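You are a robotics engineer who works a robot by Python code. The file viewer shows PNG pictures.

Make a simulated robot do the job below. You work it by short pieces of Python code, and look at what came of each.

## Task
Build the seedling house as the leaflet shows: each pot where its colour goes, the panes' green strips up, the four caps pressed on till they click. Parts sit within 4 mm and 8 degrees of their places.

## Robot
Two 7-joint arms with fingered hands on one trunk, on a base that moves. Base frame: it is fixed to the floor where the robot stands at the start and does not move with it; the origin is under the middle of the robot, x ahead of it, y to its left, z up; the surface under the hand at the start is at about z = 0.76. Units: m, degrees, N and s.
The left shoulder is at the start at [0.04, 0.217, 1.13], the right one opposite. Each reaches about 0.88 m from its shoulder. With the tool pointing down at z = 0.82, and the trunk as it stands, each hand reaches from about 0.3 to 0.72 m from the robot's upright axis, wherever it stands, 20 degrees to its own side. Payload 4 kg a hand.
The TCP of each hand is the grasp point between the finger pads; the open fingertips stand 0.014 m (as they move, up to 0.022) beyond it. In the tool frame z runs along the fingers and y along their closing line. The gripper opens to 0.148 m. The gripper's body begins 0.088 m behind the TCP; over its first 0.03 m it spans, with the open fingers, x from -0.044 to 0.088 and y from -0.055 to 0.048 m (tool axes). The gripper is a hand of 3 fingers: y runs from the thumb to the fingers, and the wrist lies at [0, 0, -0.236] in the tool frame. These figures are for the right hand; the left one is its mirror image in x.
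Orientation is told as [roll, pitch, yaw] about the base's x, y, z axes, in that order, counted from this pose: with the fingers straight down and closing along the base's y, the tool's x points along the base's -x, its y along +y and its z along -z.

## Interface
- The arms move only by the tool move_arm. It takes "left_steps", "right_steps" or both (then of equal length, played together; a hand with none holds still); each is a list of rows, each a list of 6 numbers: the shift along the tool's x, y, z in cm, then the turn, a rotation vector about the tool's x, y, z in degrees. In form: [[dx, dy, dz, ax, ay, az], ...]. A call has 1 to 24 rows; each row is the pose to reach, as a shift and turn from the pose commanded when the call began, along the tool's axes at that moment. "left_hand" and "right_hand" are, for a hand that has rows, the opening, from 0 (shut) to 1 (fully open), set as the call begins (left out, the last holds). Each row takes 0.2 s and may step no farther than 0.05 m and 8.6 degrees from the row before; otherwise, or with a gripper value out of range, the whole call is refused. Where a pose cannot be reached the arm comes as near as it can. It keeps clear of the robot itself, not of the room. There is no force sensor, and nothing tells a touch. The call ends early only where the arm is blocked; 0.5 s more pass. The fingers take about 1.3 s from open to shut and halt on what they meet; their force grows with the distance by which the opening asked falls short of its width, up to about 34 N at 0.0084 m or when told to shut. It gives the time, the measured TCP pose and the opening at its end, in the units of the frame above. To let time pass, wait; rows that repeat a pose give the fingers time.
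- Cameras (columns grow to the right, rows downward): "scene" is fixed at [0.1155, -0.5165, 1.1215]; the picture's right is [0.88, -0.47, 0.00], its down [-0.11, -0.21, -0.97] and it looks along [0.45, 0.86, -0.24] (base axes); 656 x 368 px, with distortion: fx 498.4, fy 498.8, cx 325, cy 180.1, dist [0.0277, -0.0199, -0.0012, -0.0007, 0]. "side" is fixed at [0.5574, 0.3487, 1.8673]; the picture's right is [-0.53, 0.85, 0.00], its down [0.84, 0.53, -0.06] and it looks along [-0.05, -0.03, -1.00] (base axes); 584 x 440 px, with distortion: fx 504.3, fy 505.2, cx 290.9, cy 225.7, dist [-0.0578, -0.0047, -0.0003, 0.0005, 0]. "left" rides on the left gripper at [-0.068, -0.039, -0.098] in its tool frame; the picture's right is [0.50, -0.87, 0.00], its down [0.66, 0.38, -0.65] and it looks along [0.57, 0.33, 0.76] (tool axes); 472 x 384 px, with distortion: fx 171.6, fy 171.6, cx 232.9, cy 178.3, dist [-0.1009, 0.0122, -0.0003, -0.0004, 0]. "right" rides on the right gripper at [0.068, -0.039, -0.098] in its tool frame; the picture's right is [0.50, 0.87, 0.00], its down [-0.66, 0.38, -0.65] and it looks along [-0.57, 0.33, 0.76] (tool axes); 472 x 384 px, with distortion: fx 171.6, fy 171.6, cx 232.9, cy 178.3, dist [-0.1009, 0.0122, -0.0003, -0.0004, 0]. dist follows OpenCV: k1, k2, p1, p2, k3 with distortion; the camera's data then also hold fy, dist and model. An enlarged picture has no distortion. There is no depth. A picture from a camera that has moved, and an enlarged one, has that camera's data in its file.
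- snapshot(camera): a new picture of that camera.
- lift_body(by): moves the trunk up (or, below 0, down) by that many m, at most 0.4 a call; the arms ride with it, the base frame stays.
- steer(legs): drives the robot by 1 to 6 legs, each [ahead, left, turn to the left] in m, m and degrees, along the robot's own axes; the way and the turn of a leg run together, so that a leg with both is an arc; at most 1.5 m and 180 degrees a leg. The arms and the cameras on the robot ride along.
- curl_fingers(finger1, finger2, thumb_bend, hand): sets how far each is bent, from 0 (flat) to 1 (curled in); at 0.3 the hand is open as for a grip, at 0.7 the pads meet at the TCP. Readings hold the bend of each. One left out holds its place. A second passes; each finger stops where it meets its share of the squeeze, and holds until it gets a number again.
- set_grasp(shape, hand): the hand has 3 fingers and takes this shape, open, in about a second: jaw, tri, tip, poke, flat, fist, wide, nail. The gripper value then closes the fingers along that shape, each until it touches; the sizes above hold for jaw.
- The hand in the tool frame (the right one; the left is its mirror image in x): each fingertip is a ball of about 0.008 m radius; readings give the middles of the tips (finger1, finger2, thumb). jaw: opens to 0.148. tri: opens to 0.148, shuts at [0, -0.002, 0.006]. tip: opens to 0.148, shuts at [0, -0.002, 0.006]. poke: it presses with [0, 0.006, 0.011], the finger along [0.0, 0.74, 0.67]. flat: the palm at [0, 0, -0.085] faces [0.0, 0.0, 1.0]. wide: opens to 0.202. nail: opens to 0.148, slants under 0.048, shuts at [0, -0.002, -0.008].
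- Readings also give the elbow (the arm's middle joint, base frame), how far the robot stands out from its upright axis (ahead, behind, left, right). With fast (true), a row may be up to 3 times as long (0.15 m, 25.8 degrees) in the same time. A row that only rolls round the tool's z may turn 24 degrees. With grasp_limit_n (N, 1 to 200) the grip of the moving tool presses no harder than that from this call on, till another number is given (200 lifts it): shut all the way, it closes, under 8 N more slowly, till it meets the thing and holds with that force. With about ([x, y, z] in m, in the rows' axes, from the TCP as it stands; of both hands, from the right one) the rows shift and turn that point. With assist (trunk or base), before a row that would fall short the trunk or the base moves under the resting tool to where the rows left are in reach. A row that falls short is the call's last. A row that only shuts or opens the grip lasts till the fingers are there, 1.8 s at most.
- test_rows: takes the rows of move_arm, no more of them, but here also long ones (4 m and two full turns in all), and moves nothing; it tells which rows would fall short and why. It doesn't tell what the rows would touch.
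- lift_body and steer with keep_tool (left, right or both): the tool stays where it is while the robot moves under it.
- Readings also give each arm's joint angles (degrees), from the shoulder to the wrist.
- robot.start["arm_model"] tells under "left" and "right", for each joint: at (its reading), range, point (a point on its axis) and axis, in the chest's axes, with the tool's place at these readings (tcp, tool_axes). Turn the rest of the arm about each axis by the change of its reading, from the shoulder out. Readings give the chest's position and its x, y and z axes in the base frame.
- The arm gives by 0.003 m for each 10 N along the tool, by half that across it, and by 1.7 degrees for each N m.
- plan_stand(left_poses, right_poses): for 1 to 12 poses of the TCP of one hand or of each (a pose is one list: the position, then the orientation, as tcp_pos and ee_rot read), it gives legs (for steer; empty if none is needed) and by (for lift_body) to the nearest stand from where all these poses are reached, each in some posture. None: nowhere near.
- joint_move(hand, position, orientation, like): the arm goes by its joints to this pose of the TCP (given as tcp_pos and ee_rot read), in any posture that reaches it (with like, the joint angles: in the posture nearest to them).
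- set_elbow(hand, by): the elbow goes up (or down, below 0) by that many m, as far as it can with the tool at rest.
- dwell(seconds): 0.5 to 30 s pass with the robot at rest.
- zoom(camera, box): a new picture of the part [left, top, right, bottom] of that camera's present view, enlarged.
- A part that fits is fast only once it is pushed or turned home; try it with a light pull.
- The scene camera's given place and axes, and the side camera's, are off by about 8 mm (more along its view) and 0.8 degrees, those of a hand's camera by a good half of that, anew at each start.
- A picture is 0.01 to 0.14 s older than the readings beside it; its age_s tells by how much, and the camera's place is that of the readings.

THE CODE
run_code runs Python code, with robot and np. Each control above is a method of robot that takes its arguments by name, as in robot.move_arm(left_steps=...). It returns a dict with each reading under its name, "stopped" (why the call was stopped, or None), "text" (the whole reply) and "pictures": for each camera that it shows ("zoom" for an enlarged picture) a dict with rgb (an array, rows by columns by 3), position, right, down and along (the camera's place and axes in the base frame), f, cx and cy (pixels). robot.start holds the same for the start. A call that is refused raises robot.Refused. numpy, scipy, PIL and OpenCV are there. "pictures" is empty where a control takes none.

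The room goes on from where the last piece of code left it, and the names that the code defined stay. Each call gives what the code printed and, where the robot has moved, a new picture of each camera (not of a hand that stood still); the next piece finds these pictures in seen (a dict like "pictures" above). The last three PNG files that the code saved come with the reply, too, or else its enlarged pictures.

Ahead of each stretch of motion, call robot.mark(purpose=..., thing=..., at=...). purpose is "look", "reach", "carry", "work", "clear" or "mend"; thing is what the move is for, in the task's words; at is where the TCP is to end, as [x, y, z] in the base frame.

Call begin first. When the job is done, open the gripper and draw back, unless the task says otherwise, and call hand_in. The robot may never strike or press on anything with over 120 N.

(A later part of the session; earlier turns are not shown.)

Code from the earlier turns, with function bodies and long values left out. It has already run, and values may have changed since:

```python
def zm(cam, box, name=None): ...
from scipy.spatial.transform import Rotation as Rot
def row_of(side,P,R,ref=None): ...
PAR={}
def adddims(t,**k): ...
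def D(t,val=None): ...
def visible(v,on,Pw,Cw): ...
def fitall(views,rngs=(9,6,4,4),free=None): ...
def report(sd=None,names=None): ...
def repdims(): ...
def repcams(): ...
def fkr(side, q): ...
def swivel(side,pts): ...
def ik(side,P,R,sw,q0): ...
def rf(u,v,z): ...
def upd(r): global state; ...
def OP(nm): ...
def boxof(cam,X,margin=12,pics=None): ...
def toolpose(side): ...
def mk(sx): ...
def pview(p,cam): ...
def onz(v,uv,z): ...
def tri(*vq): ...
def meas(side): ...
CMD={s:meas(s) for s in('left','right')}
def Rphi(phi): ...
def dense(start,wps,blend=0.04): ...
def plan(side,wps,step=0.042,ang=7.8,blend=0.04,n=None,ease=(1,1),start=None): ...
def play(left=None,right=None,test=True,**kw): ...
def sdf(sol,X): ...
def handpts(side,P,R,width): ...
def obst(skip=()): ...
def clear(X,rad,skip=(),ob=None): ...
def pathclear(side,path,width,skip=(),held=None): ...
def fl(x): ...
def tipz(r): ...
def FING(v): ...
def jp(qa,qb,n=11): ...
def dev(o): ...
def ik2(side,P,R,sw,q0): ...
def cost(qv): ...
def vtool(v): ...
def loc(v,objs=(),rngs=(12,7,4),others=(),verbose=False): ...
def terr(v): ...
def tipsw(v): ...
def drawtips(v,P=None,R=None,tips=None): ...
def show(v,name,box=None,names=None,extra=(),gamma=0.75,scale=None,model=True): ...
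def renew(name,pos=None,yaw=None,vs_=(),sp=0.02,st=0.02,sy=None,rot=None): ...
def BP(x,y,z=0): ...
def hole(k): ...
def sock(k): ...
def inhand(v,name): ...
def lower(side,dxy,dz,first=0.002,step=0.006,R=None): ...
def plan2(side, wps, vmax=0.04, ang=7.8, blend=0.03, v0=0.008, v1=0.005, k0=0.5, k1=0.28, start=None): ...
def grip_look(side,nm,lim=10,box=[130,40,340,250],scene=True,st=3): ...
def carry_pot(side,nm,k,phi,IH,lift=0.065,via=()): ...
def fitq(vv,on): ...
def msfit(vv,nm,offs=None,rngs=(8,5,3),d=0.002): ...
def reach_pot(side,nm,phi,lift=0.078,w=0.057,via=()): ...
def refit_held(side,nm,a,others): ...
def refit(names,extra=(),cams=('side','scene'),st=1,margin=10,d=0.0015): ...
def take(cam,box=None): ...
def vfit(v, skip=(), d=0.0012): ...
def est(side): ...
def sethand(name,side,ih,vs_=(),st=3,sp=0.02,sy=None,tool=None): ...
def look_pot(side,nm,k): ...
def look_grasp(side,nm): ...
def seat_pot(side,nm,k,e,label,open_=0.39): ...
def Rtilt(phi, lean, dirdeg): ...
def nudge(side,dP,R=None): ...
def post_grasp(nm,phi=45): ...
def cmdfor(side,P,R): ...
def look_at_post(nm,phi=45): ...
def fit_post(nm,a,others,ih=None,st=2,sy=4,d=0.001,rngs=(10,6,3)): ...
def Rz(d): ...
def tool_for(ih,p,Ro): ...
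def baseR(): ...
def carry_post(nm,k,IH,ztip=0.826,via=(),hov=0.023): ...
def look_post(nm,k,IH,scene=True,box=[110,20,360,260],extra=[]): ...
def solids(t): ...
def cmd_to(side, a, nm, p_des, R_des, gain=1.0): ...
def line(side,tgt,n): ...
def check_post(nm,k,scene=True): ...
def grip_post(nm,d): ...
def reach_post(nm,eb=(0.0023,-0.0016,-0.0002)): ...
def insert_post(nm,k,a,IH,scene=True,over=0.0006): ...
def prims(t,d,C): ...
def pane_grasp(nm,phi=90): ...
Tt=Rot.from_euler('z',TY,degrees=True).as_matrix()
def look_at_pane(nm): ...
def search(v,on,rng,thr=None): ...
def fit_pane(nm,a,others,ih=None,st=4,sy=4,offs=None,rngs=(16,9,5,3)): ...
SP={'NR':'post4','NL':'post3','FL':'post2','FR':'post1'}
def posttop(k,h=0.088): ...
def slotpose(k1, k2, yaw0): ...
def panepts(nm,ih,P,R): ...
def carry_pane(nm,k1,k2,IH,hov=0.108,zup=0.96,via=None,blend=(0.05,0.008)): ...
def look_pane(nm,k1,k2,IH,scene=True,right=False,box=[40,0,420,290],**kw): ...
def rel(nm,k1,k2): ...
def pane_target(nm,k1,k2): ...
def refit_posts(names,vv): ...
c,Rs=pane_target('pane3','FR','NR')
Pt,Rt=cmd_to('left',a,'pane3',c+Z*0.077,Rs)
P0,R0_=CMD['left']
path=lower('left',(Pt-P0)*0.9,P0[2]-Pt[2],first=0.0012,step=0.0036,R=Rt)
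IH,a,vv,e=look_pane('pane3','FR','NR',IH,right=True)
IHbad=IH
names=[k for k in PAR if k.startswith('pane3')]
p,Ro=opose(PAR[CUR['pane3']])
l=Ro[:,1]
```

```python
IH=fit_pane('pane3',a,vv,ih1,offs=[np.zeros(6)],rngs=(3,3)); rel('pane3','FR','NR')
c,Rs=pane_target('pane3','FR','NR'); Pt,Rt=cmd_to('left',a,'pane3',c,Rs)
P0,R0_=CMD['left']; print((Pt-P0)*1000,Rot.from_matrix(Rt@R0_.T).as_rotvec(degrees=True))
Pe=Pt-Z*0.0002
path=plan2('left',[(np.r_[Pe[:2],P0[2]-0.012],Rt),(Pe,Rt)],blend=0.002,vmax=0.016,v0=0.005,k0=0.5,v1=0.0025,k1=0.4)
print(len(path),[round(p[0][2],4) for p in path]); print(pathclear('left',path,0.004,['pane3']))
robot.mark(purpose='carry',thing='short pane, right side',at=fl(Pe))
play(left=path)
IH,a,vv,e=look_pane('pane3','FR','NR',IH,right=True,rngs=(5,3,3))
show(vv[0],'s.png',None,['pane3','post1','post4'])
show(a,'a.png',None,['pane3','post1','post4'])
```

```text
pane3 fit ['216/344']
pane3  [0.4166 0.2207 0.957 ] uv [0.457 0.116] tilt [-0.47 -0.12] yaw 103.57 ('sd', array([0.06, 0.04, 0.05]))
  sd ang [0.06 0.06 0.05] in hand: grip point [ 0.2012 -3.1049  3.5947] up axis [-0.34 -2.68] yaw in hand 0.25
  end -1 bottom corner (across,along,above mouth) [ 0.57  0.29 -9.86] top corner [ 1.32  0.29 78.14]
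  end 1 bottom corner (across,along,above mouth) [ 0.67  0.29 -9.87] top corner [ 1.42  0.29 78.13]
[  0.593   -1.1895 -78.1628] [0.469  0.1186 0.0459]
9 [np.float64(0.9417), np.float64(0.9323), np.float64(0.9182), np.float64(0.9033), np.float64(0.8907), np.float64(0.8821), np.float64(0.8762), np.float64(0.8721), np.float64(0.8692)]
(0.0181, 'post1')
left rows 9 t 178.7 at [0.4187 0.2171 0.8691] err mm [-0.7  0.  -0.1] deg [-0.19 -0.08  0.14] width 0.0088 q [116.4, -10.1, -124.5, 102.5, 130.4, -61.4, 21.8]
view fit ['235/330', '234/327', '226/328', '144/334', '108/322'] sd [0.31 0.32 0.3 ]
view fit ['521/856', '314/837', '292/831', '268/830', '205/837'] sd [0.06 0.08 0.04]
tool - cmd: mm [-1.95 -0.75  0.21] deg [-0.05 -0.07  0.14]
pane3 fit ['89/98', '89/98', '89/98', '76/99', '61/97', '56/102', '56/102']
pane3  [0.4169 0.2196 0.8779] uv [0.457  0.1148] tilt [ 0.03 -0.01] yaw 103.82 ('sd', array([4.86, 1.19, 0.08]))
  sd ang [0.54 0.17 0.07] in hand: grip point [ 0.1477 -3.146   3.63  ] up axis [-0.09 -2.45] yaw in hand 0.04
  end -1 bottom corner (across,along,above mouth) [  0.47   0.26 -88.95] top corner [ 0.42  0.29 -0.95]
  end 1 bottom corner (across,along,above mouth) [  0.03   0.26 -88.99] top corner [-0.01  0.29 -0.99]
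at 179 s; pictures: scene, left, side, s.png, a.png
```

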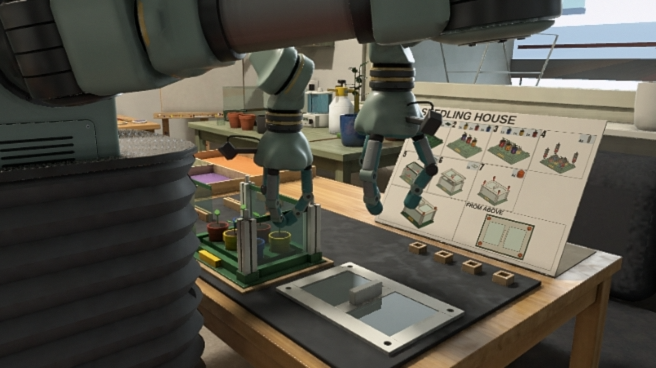

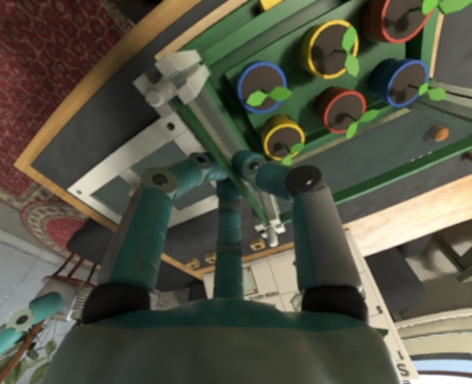

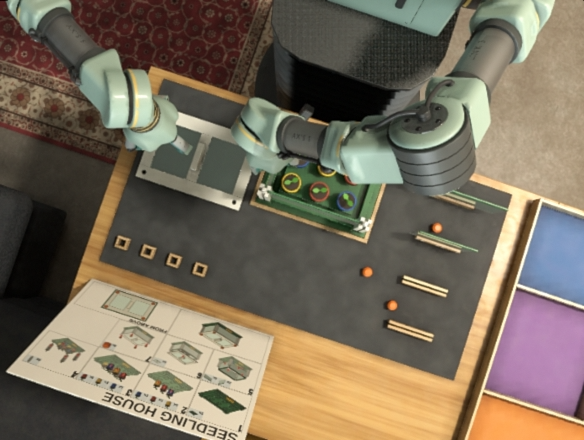

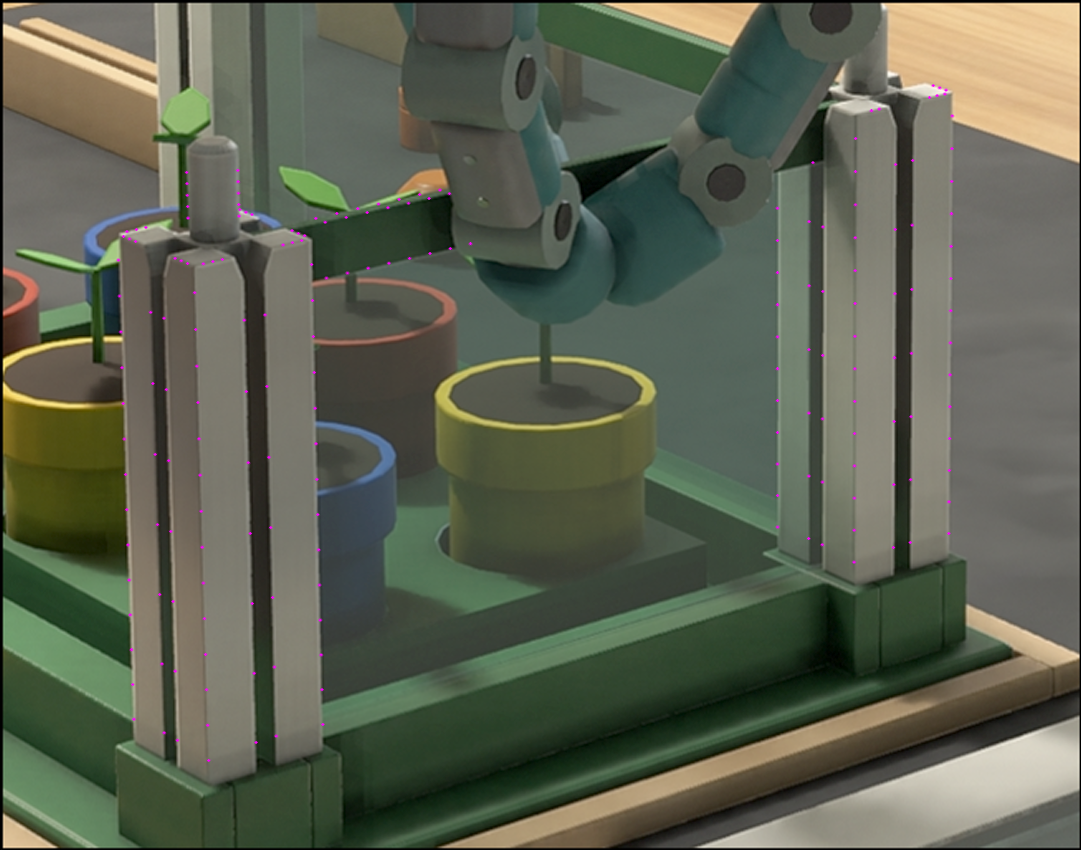

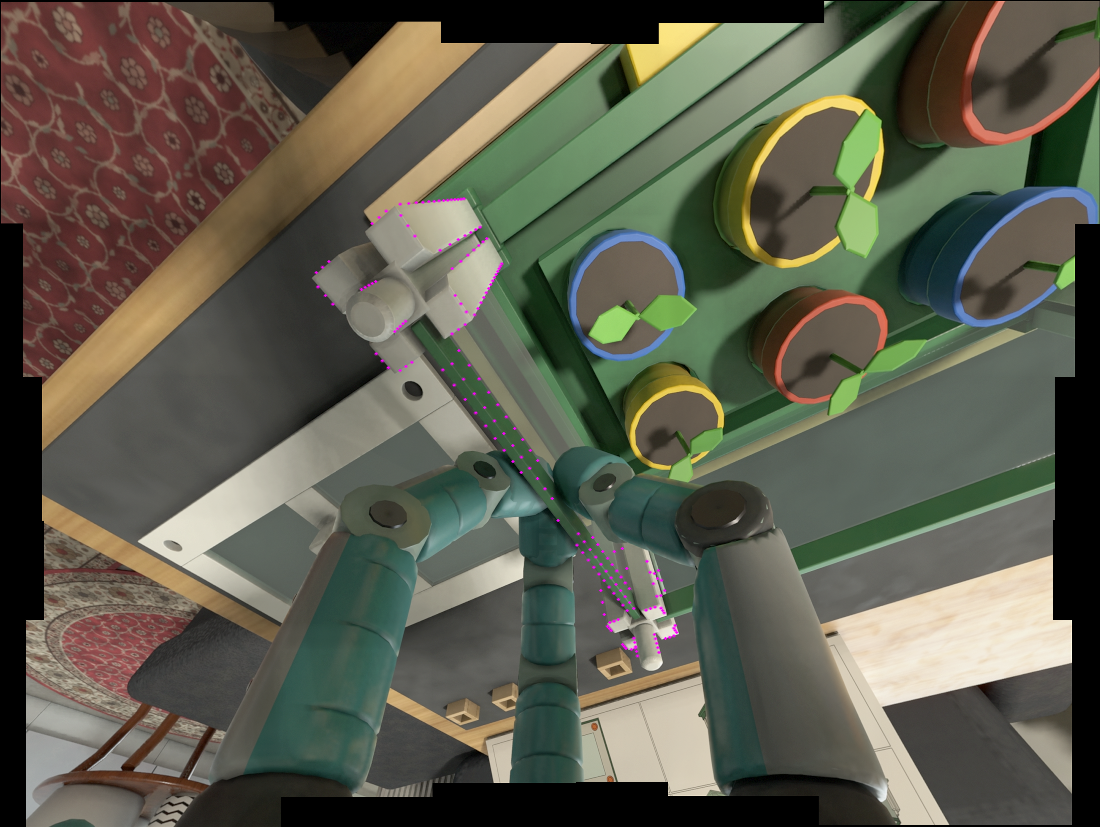

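```python
X=[posttop(k,h) for k in ('FL','FR','NR') for h in (0.11,-0.01)]
s_=take('scene',boxof('scene',X,6)); b_=take('left',[200,100,472,300]); vfit(b_,['pane3','pane4'])
renew('pane4',vs_=[s_,b_,a],st=2,sy=2,sp=0.002,rot=np.zeros(2))
sd=msfit([s_,b_,a],'pane4',offs=[np.zeros(6),np.r_[0,0,-0.0015,0,0,0],np.r_[0,0,0.001,0,0,0]],rngs=(5,3,3)); report(sd,['pane4']); rel('pane4','FR','FL')
show(s_,'s.png',None,['pane3','pane4'])
zm('scene',boxof('scene',[posttop('FR',0.015),posttop('FR',-0.02)],25),'z1.png')
zm('scene',boxof('scene',[posttop('NR',0.015),posttop('NR',-0.02)],25),'z2.png')
```

```text
view fit ['310/476', '301/475', '298/476', '124/465', '120/457'] sd [0.07 0.1  0.11]
pane4 fit ['104/128', '43/128', '39/125']
pane4  [0.4574 0.3374 0.8785] uv [0.5242 0.2197] tilt [-0.09 -0.67] yaw 13.35 ('sd', array([0.63, 1.95, 0.28]))
  end -1 bottom corner (across,along,above mouth) [ -0.52  -0.2  -87.94] top corner [-1.49  0.17  0.05]
  end 1 bottom corner (across,along,above mouth) [  0.8   -0.21 -88.78] top corner [-0.17  0.17 -0.78]
at 179 s; pictures: s.png, z1.png, z2.png
```

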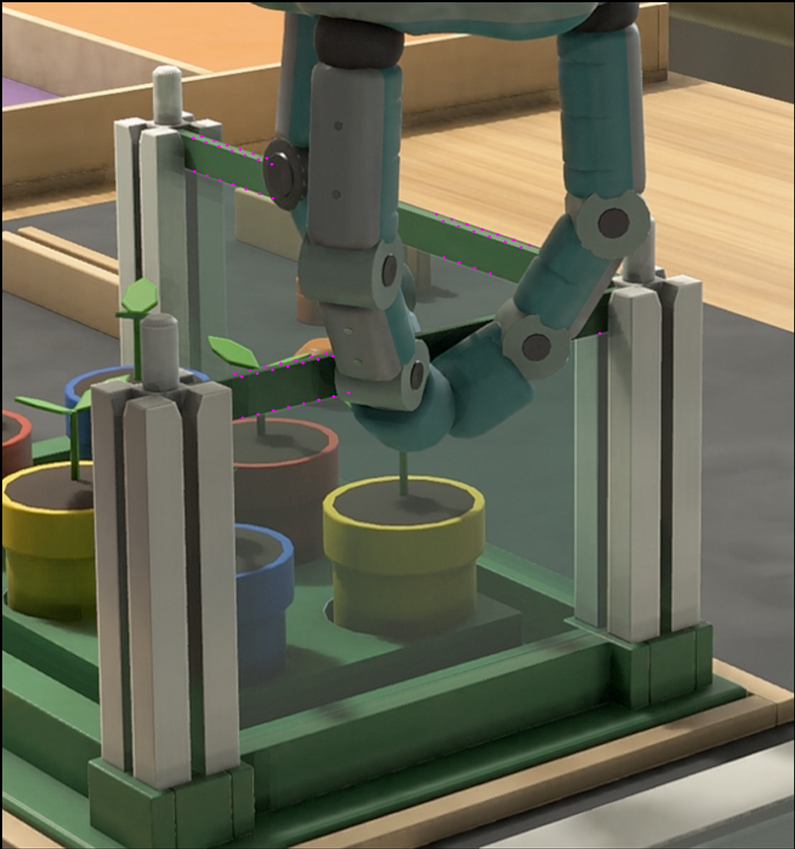

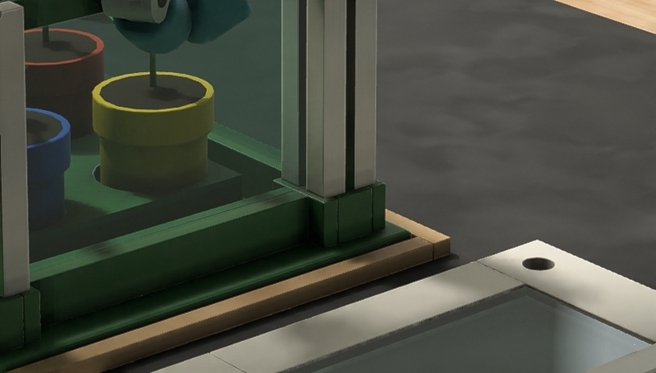

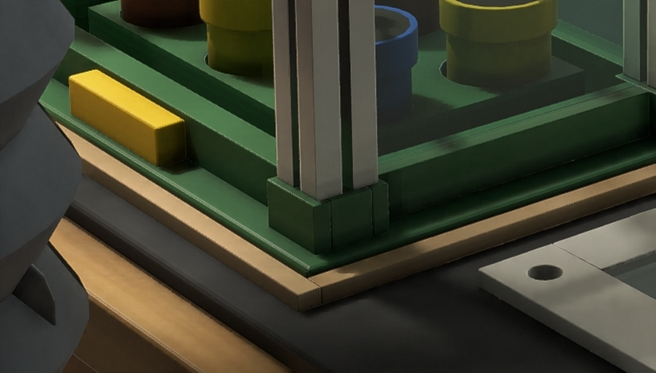

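```python
def go_pane(nm,zup=0.935,ztr=0.928):
    Pg,Rg=pane_grasp(nm); Pc,Rc=cmdfor('left',Pg,Rg); P0,R0_=CMD['left']
    wps=[(np.r_[P0[:2],zup],R0_),(np.r_[Pc[:2],ztr],Rc),(Pc+Z*0.028,Rc)]
    path=[(P0+Z*0.0003,R0_)]+plan2('left',wps,blend=[0.03,0.03],v0=0.003,k0=0.8,v1=0.008,k1=0.4,vmax=0.042)
    print(len(path),[pathclear('left',[p],0.037) for p in path]); return path
path=go_pane('pane2')
print(robot.test_rows(left_steps=[row_of('left',P,R) for P,R in path])['text'])
```

```text
20 [(0.0034, 'pane3'), (0.0034, 'pane3'), (0.0034, 'pane3'), (0.0139, 'pane3'), (0.0372, 'pane3'), (0.0416, 'pane3'), (0.0504, 'pane4'), (0.0497, 'pane4'), (0.0493, 'pane4'), (0.0363, 'post2'), (0.028, 'post2'), (0.0353, 'post2'), (0.043, 'post2'), (0.0614, 'pane2'), (0.0598, 'pane2'), (0.0588, 'pane2'), (0.0513, 'pane2'), (0.0322, 'pane2'), (0.0194, 'pane2'), (0.0116, 'pane2')]
every row is in reach
left fingertips at the last pose, as now bent (base frame): [[0.362, 0.607, 0.874], [0.364, 0.598, 0.874], [0.376, 0.606, 0.873]]
at 179 s; pictures: scene, side
```

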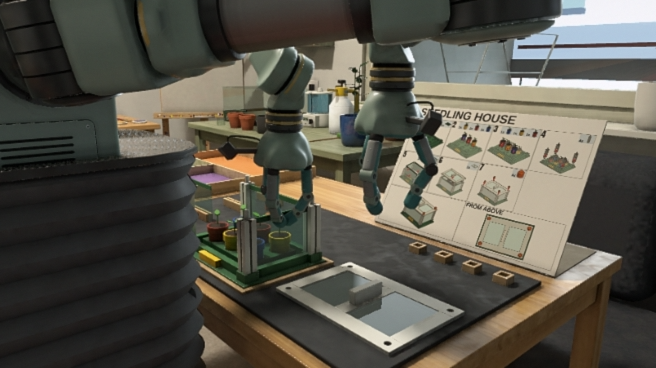

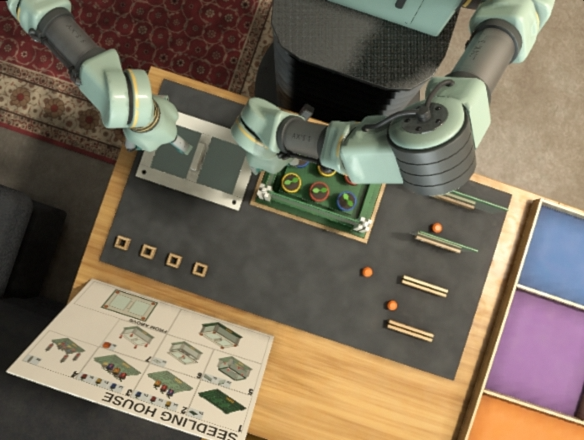

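```python
robot.mark(purpose='clear',thing='short pane, right side',at=fl(path[3][0]))
robot.mark(purpose='reach',thing='second short pane',at=fl(path[-1][0]))
play(left=path,left_hand=0.25)
a,d=look_at_pane('pane2')
show(a,'a.png',None,['pane1','pane2','cap2','cap3','cap4'])
```

```text
left rows 20 t 184.7 at [0.3675 0.6041 0.8775] err mm [1.  0.9 0.7] deg [-0.22  0.04  0.21] width 0.037 q [106.2, 59.2, -114.8, 119.2, 118.9, -92.1, -94.2]
view fit ['788/1090', '787/1090', '779/1087', '705/1087', '687/1102'] sd [0.07 0.06 0.04]
tool - cmd: mm [0.2  0.57 0.3 ] deg [-0.25 -0.07  0.19]
to grasp (u,v,z) mm [  0.0026   0.0286 -29.0962] rot [ 0.13  0.01 -0.29] fit (np.float64(128.97994679761322), 166) reading err [0.778  0.2869 0.3944]
at 185 s; pictures: scene, left, side, a.png
```

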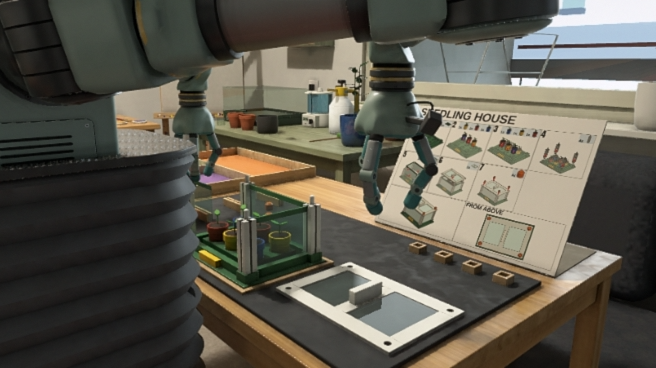

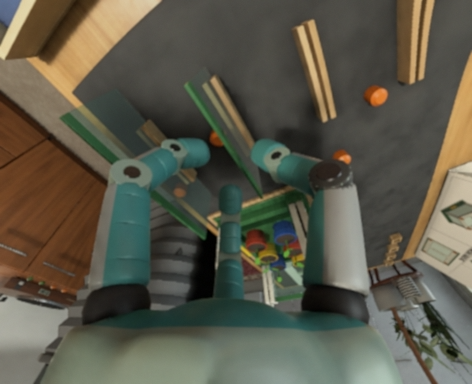

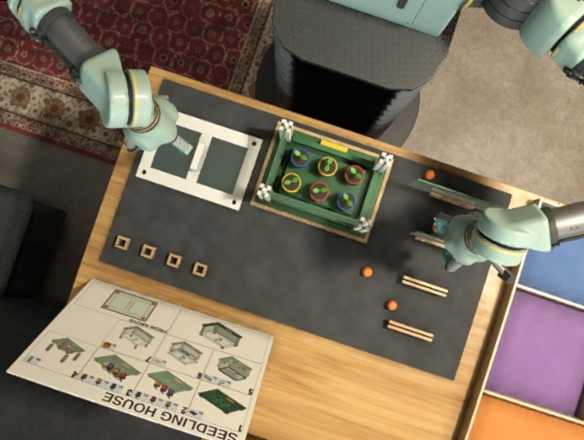

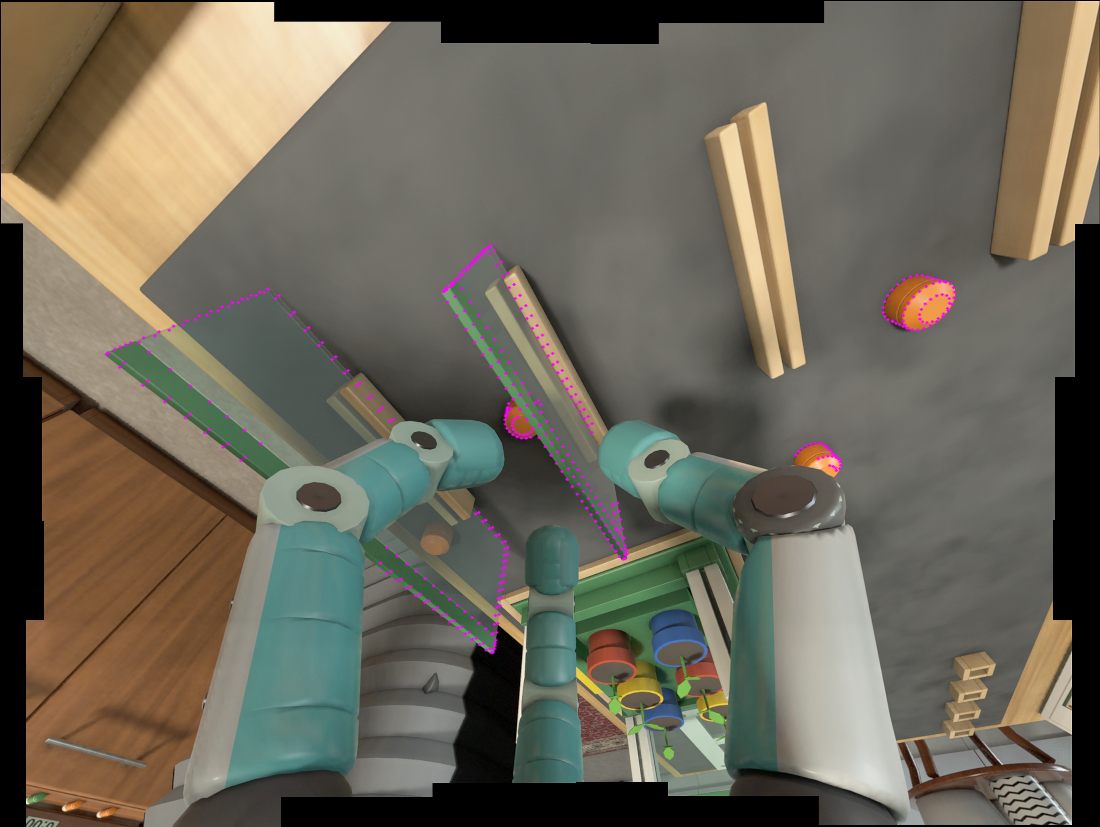

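```python
def grip_pane(nm,d):
    dd=d.copy(); dd[:2]*=0.5; dd[:2]-=(Tt@np.array([0.0005,0,0]))[:2]
    path=lower('left',dd,-d[2]-0.0012,first=0.005,step=0.009)
    robot.mark(purpose='reach',thing='pane',at=fl(path[-1][0]))
    play(left=path)
    play(left=[CMD['left']],left_hand=0.03,grasp_limit_n=20)
    a=take('left',[40,0,420,290]); vfit(a,[nm]); e=terr(a)
    return fit_pane(nm,a,[]),a
IH,a=grip_pane('pane2',d)
show(a,'a.png',None,['pane2','pane1','cap3','cap4'])
path,tg=carry_pane('pane2','FL','NL',IH,zup=1.0,blend=(0.07,0.008))
print([ (Tt.T@p[0]).round(3) for p in path])
print(robot.test_rows(left_steps=[row_of('left',P,R) for P,R in path])['text'])
```

```text
left rows 4 t 185.9 at [0.3669 0.602  0.8487] err mm [ 0.9 -1.1 -0.2] deg [-0.26  0.03  0.2 ] width 0.037 q [102.0, 59.1, -114.8, 119.0, 114.2, -89.2, -94.6]
left rows 1 t 187.3 at [0.367  0.602  0.8487] err mm [ 1.  -1.2 -0.2] deg [-0.24 -0.01  0.19] width 0.0106 q [102.0, 59.1, -114.8, 119.0, 114.1, -89.2, -94.6]
view fit ['517/750', '510/746', '457/744', '307/722', '290/728'] sd [0.13 0.06 0.04]
tool - cmd: mm [-0.3   0.05  0.51] deg [-0.24  0.    0.18]
pane2 fit ['126/149', '87/146', '84/148', '82/148', '77/141', '76/146', '70/135']
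pane2  [0.3683 0.6047 0.8556] uv [0.5009 0.5005] tilt [-0.75 -0.66] yaw 13.74 ('sd', array([0.1 , 0.07, 0.24]))
  sd ang [0.13 0.08 0.07] in hand: grip point [-0.6345 -3.0323  5.7745] up axis [-0.78  0.54] yaw in hand -0.23
rows 19 pane clear (0.0042, 'post2') [0.0166, 0.0189, 0.0352, 0.0683, 0.0925, 0.0823, 0.0767, 0.0708, 0.0643, 0.0551, 0.0461, 0.038, 0.031, 0.0249, 0.02, 0.017, 0.016, 0.011, 0.0042]
[array([0.498, 0.5  , 0.858]), array([0.498, 0.5  , 0.872]), array([0.498, 0.5  , 0.896]), array([0.498, 0.499, 0.933]), array([0.496, 0.49 , 0.972]), array([0.493, 0.476, 0.987]), array([0.491, 0.467, 0.992]), array([0.488, 0.456, 0.996]), array([0.485, 0.444, 0.997]), array([0.482, 0.429, 0.997]), array([0.479, 0.414, 0.997]), array([0.475, 0.399, 0.996]), array([0.472, 0.384, 0.996]), array([0.468, 0.369, 0.995]), array([0.465, 0.354, 0.995]), array([0.461, 0.339, 0.994]), array([0.459, 0.326, 0.994]), array([0.457, 0.321, 0.988]), array([0.457, 0.321, 0.981])]
every row is in reach
left fingertips at the last pose, as now bent (base frame): [[0.364, 0.415, 0.979], [0.375, 0.418, 0.978], [0.367, 0.429, 0.977]]
at 187 s; pictures: scene, left, side, a.png
```

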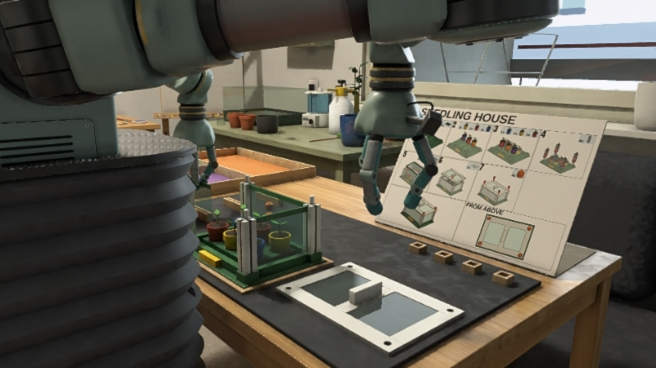

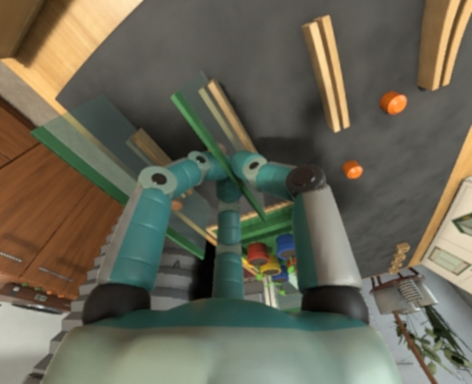

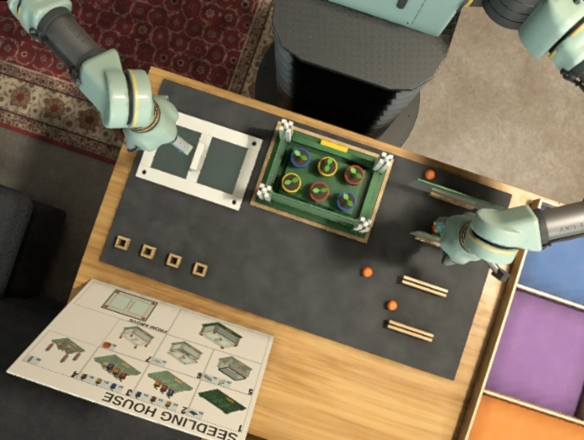

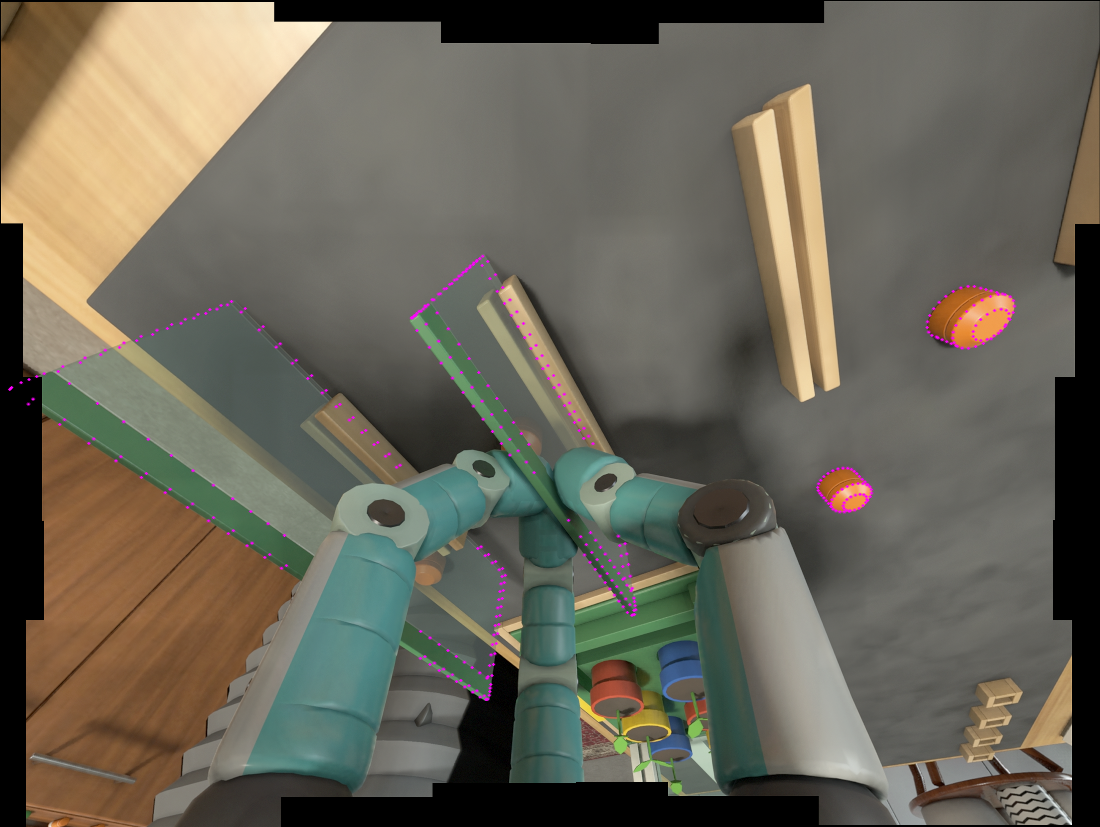

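```python
robot.mark(purpose='carry',thing='short pane, left side',at=fl(tg))
play(left=path)
IH,a,vv,e=look_pane('pane2','FL','NL',IH,right=True,rngs=(9,5,3))
k0={k:posttop(k).copy() for k in SP}
refit_posts(['post2','post3'],[a]+vv)
for k in SP: print(k,'top moved',Tt.T@(posttop(k)-k0[k])*1000,'vs socket',Tt.T@(posttop(k)-sock(k))*1000)
rel('pane2','FL','NL')
show(vv[0],'s.png',None,['pane2','post2','post3'])
show(vv[1],'r.png',None,['pane2','post2','post3'])
show(a,'a.png',None,['pane2','post2','post3'])
```

```text
left rows 19 t 191.6 at [0.369  0.4195 0.9825] err mm [ 0.4 -0.5  1. ] deg [-0.1  -0.11 -0.24] width 0.0106 q [131.4, 28.0, -124.9, 125.4, 136.0, -72.6, 9.2]
view fit ['167/223', '166/216', '166/216', '101/217', '101/203'] sd [0.29 0.65 0.79]
view fit ['983/1316', '983/1316', '982/1316', '442/1247', '317/1232'] sd [0.06 0.09 0.04]
tool - cmd: mm [-1.13 -1.01  0.72] deg [-0.03 -0.12 -0.23]
pane2 fit ['220/364', '205/367', '199/367', '197/362', '192/368', '173/361', '164/369']
pane2  [0.366  0.4222 0.9888] uv [0.4555 0.3237] tilt [-1.48 -0.28] yaw 103.22 ('sd', array([0.06, 0.05, 0.05]))
  sd ang [0.05 0.06 0.05] in hand: grip point [-0.5774 -3.1597  5.3589] up axis [-0.62 -1.03] yaw in hand -0.51
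  end -1 bottom corner (across,along,above mouth) [-3.55  1.71 21.89] top corner [ -1.24   1.58 109.86]
  end 1 bottom corner (across,along,above mouth) [-2.66  1.7  22.04] top corner [ -0.35   1.58 110.01]
post2 fit ['166/214']
post2  [0.4338 0.4395 0.7914] uv [0.5254 0.3245] tilt [ 0.2 -0.2] yaw 14.10 ('sd', array([0.16, 0.11, 0.1 ]))
post3 fit ['24/24']
post3  [0.3013 0.4073 0.7907] uv [0.3891 0.3245] tilt [0.11 0.02] yaw 13.39 ('sd', array([1.32, 1.3 , 0.89]))
NR top moved [0. 0. 0.] vs socket [ 0.3715  0.2363 88.4573]
NL top moved [-0.1405 -0.2502 -0.3604] vs socket [ 0.0605 -0.5404 87.857 ]
FL top moved [ 0.1474 -0.1982  0.022 ] vs socket [-0.2282 -0.59   88.5154]
FR top moved [0. 0. 0.] vs socket [-0.1584  0.1013 88.5243]
  end -1 bottom corner (across,along,above mouth) [-3.35  1.71 21.89] top corner [ -1.04   1.59 109.86]
  end 1 bottom corner (across,along,above mouth) [-2.42  1.71 22.04] top corner [ -0.11   1.58 110.01]
at 192 s; pictures: scene, left, side, s.png, r.png, a.png
```

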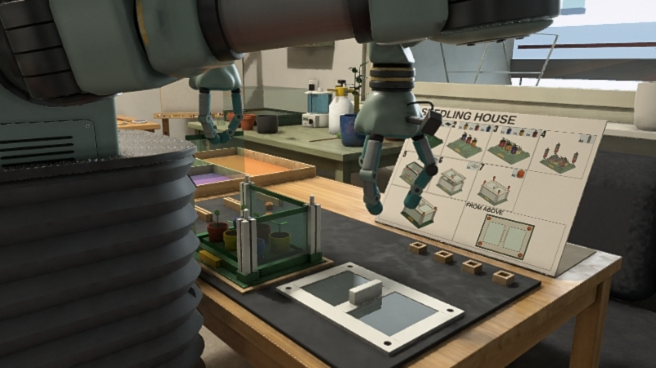

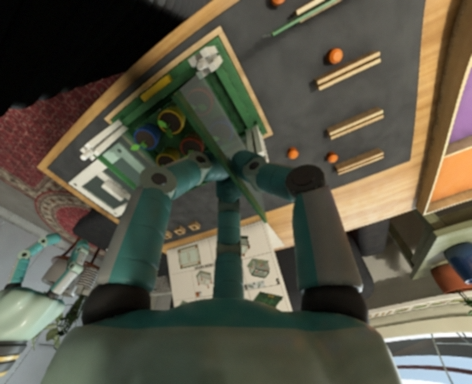

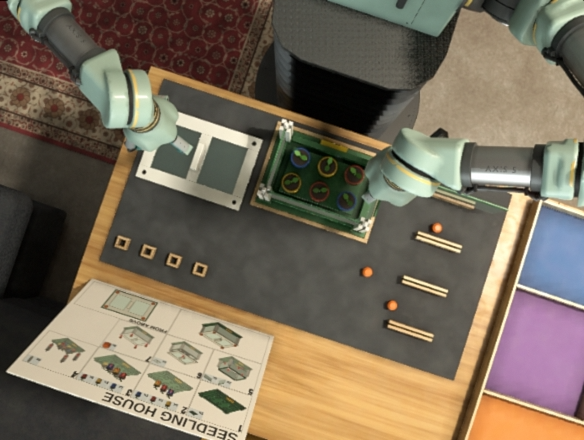

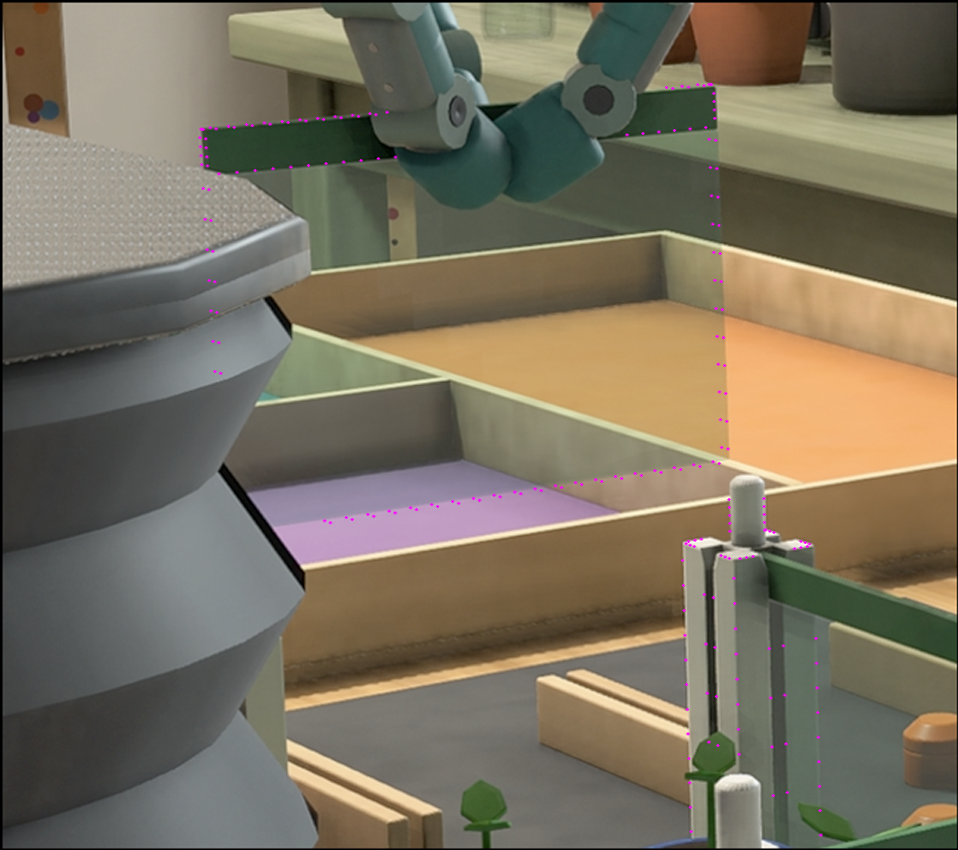

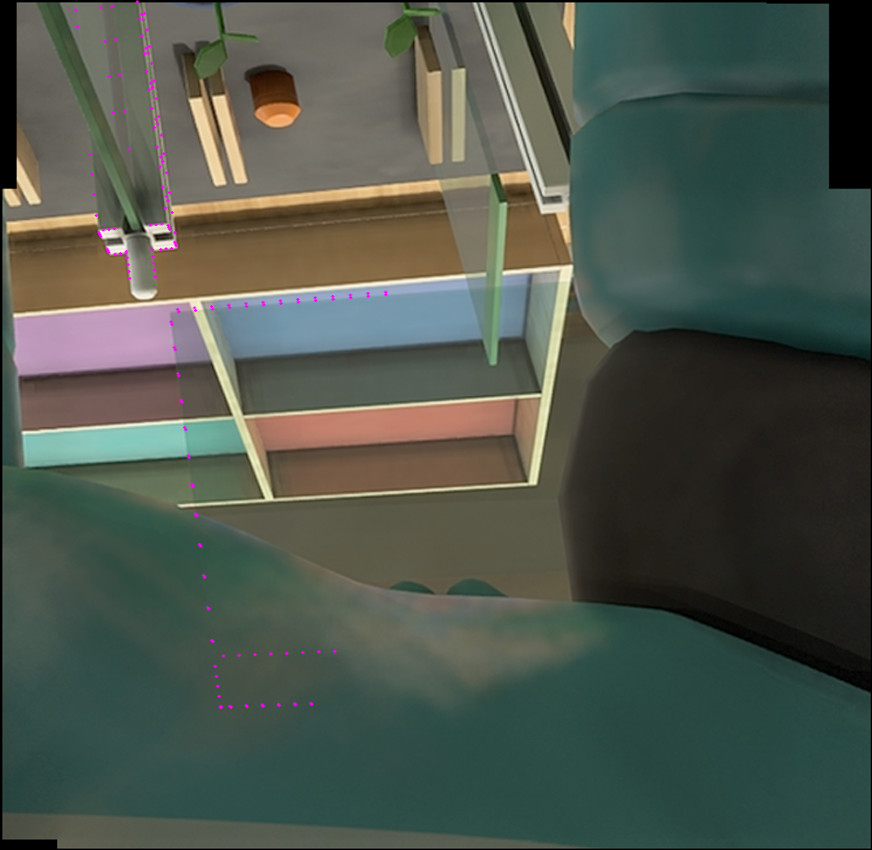

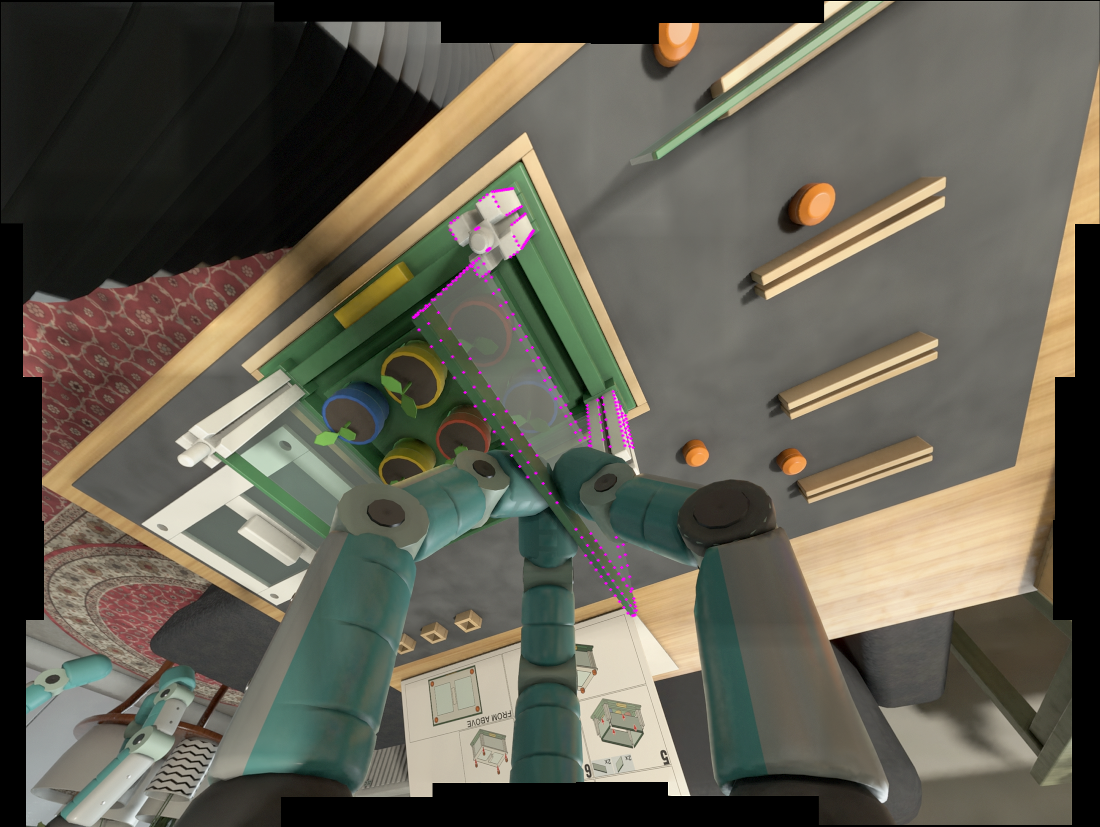

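```python
def pane_step(nm,k1,k2,h,gain=1.0,first=0.003,step=0.005,thing='pane',rngs=(5,3,3),right=True):
    global IH,a,vv,e
    c,Rs=pane_target(nm,k1,k2); Pt,Rt=cmd_to('left',a,nm,c+Z*(0.088+h),Rs)
    P0,R0_=CMD['left']; print((Pt-P0)*1000,Rot.from_matrix(Rt@R0_.T).as_rotvec(degrees=True))
    path=lower('left',(Pt-P0)*gain,P0[2]-Pt[2],first=first,step=step,R=Rt)
    robot.mark(purpose='carry',thing=thing,at=fl(path[-1][0]-Z*(0.088+h)))
    play(left=path)
    IH,a,vv,e=look_pane(nm,k1,k2,IH,right=right,rngs=rngs)
    nms=[nm,SP[k1],SP[k2]]; show(vv[0],'s.png',None,nms); show(a,'a.png',None,nms)
pane_step('pane2','FL','NL',0.004,gain=0.9,thing='short pane, left side')
```

```text
[  1.3948   1.1134 -18.0186] [1.4801 0.2811 0.4309]
left rows 5 t 193.1 at [0.3691 0.4203 0.965 ] err mm [-0.7 -0.7  1.5] deg [-0.17 -0.1  -0.05] width 0.0106 q [129.7, 26.5, -126.2, 125.8, 132.8, -71.4, 11.7]
view fit ['169/225', '169/218', '169/218', '109/206', '96/206'] sd [0.29 0.65 0.78]
view fit ['855/1201', '392/1135', '390/1216', '285/1150', '285/1168'] sd [0.06 0.08 0.04]
tool - cmd: mm [-1.97 -1.7   1.25] deg [-0.08 -0.06 -0.09]
pane2 fit ['238/364', '232/357', '202/356', '193/352', '188/359', '184/357', '169/356']
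pane2  [0.3665 0.4221 0.9712] uv [0.4559 0.3235] tilt [1.83 0.62] yaw 103.75 ('sd', array([0.05, 0.05, 0.05]))
  sd ang [0.06 0.06 0.06] in hand: grip point [-0.6057 -3.2889  5.6   ] up axis [-0.54  0.93] yaw in hand -0.56
  end -1 bottom corner (across,along,above mouth) [2.24 1.41 4.16] top corner [-0.72  1.15 92.11]
  end 1 bottom corner (across,along,above mouth) [2.03 1.41 4.52] top corner [-0.93  1.15 92.47]
at 193 s; pictures: scene, left, side, s.png, a.png
```

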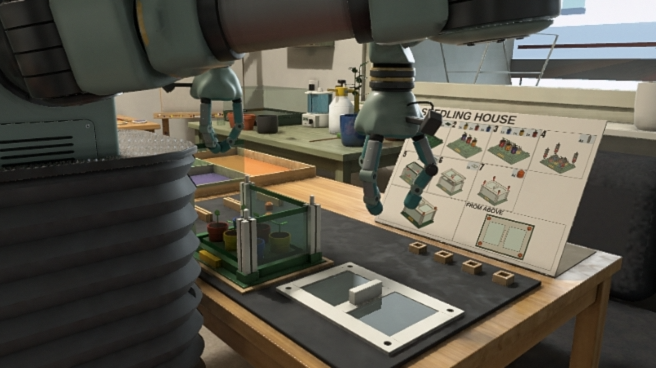

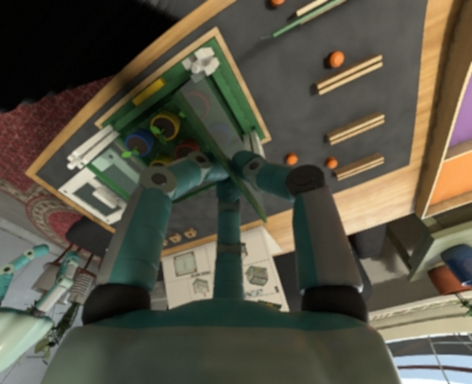

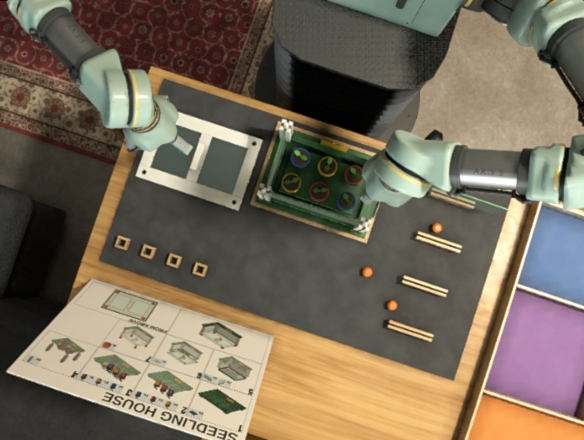

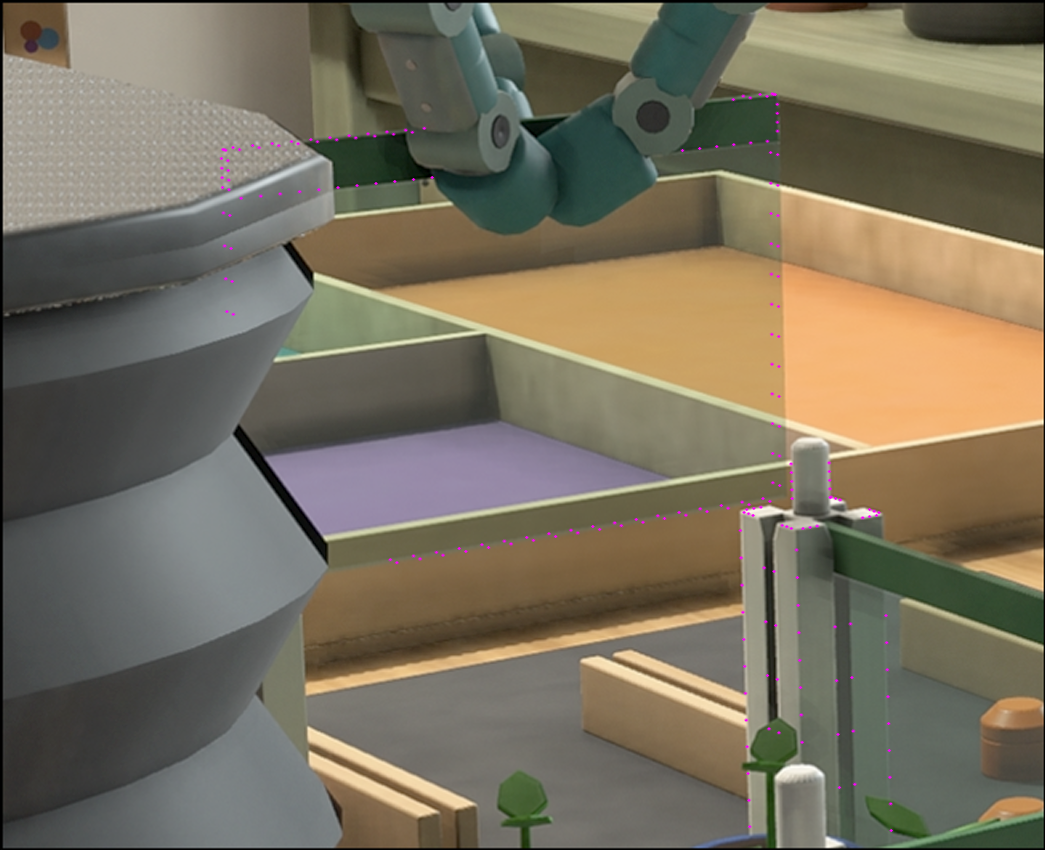

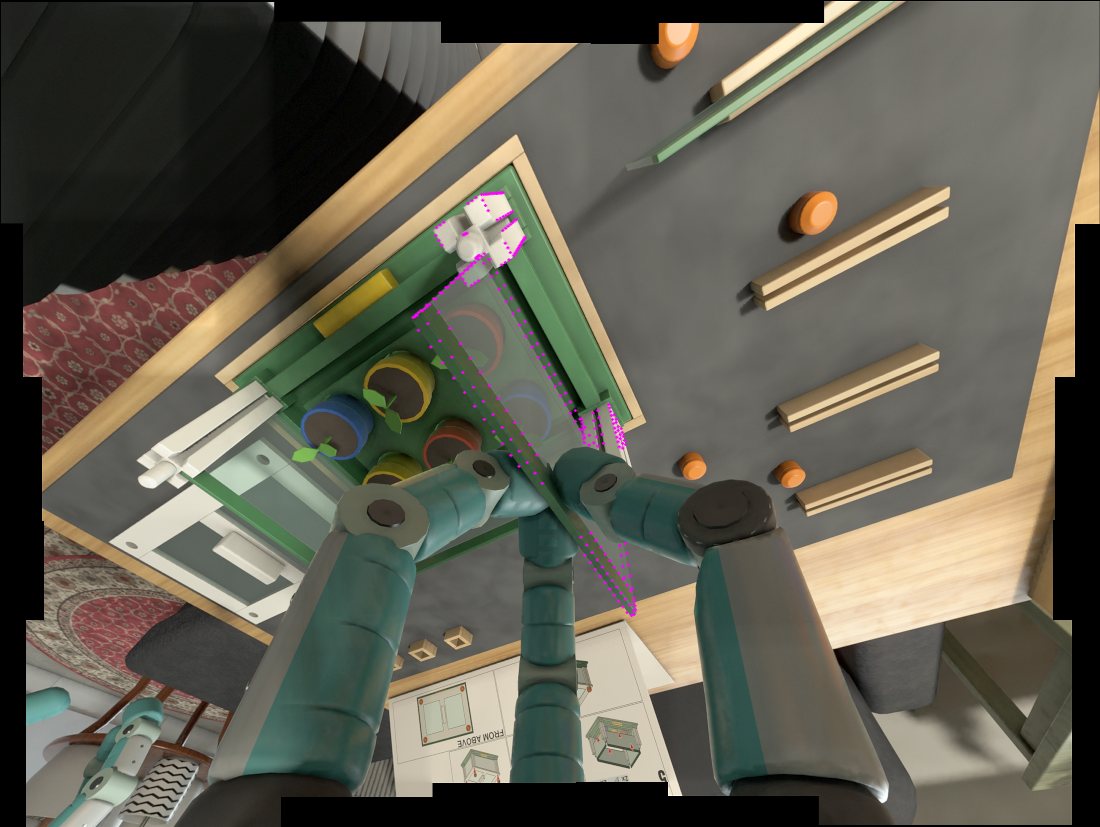

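```python
p,Ro=opose(PAR[CUR['pane2']]); l=Ro[:,1]; IHbad=IH
z=take('left',boxof('left',[posttop('NL',0.09),posttop('NL',0.07)],28)); vfit(z,['pane2']) if False else None
for s in (2.0,):
    ih1=fit_pane('pane2',a,vv,IHbad,offs=[np.r_[0,0,0,l[:2]*np.radians(s),0]],rngs=(3,3)); rel('pane2','FL','NL')
show(vv[0],'s.png',None,['pane2']); show(a,'a.png',[380,150,700,480] if False else None,['pane2'])
zm('left',boxof('left',[posttop('NL',0.09),posttop('NL',0.07)],28),'z2.png')
```

```text
pane2 fit ['233/357']
pane2  [0.3665 0.4223 0.9711] uv [0.4559 0.3237] tilt [-0.05  0.08] yaw 103.83 ('sd', array([0.05, 0.05, 0.06]))
  sd ang [0.05 0.07 0.05] in hand: grip point [-0.5918 -3.0884  5.6335] up axis [-0.6  -1.03] yaw in hand -0.48
  end -1 bottom corner (across,along,above mouth) [-0.48  1.29  4.16] top corner [-0.43  1.15 92.16]
  end 1 bottom corner (across,along,above mouth) [-0.85  1.29  4.35] top corner [-0.8   1.15 92.35]
at 193 s; pictures: s.png, a.png, z2.png
```

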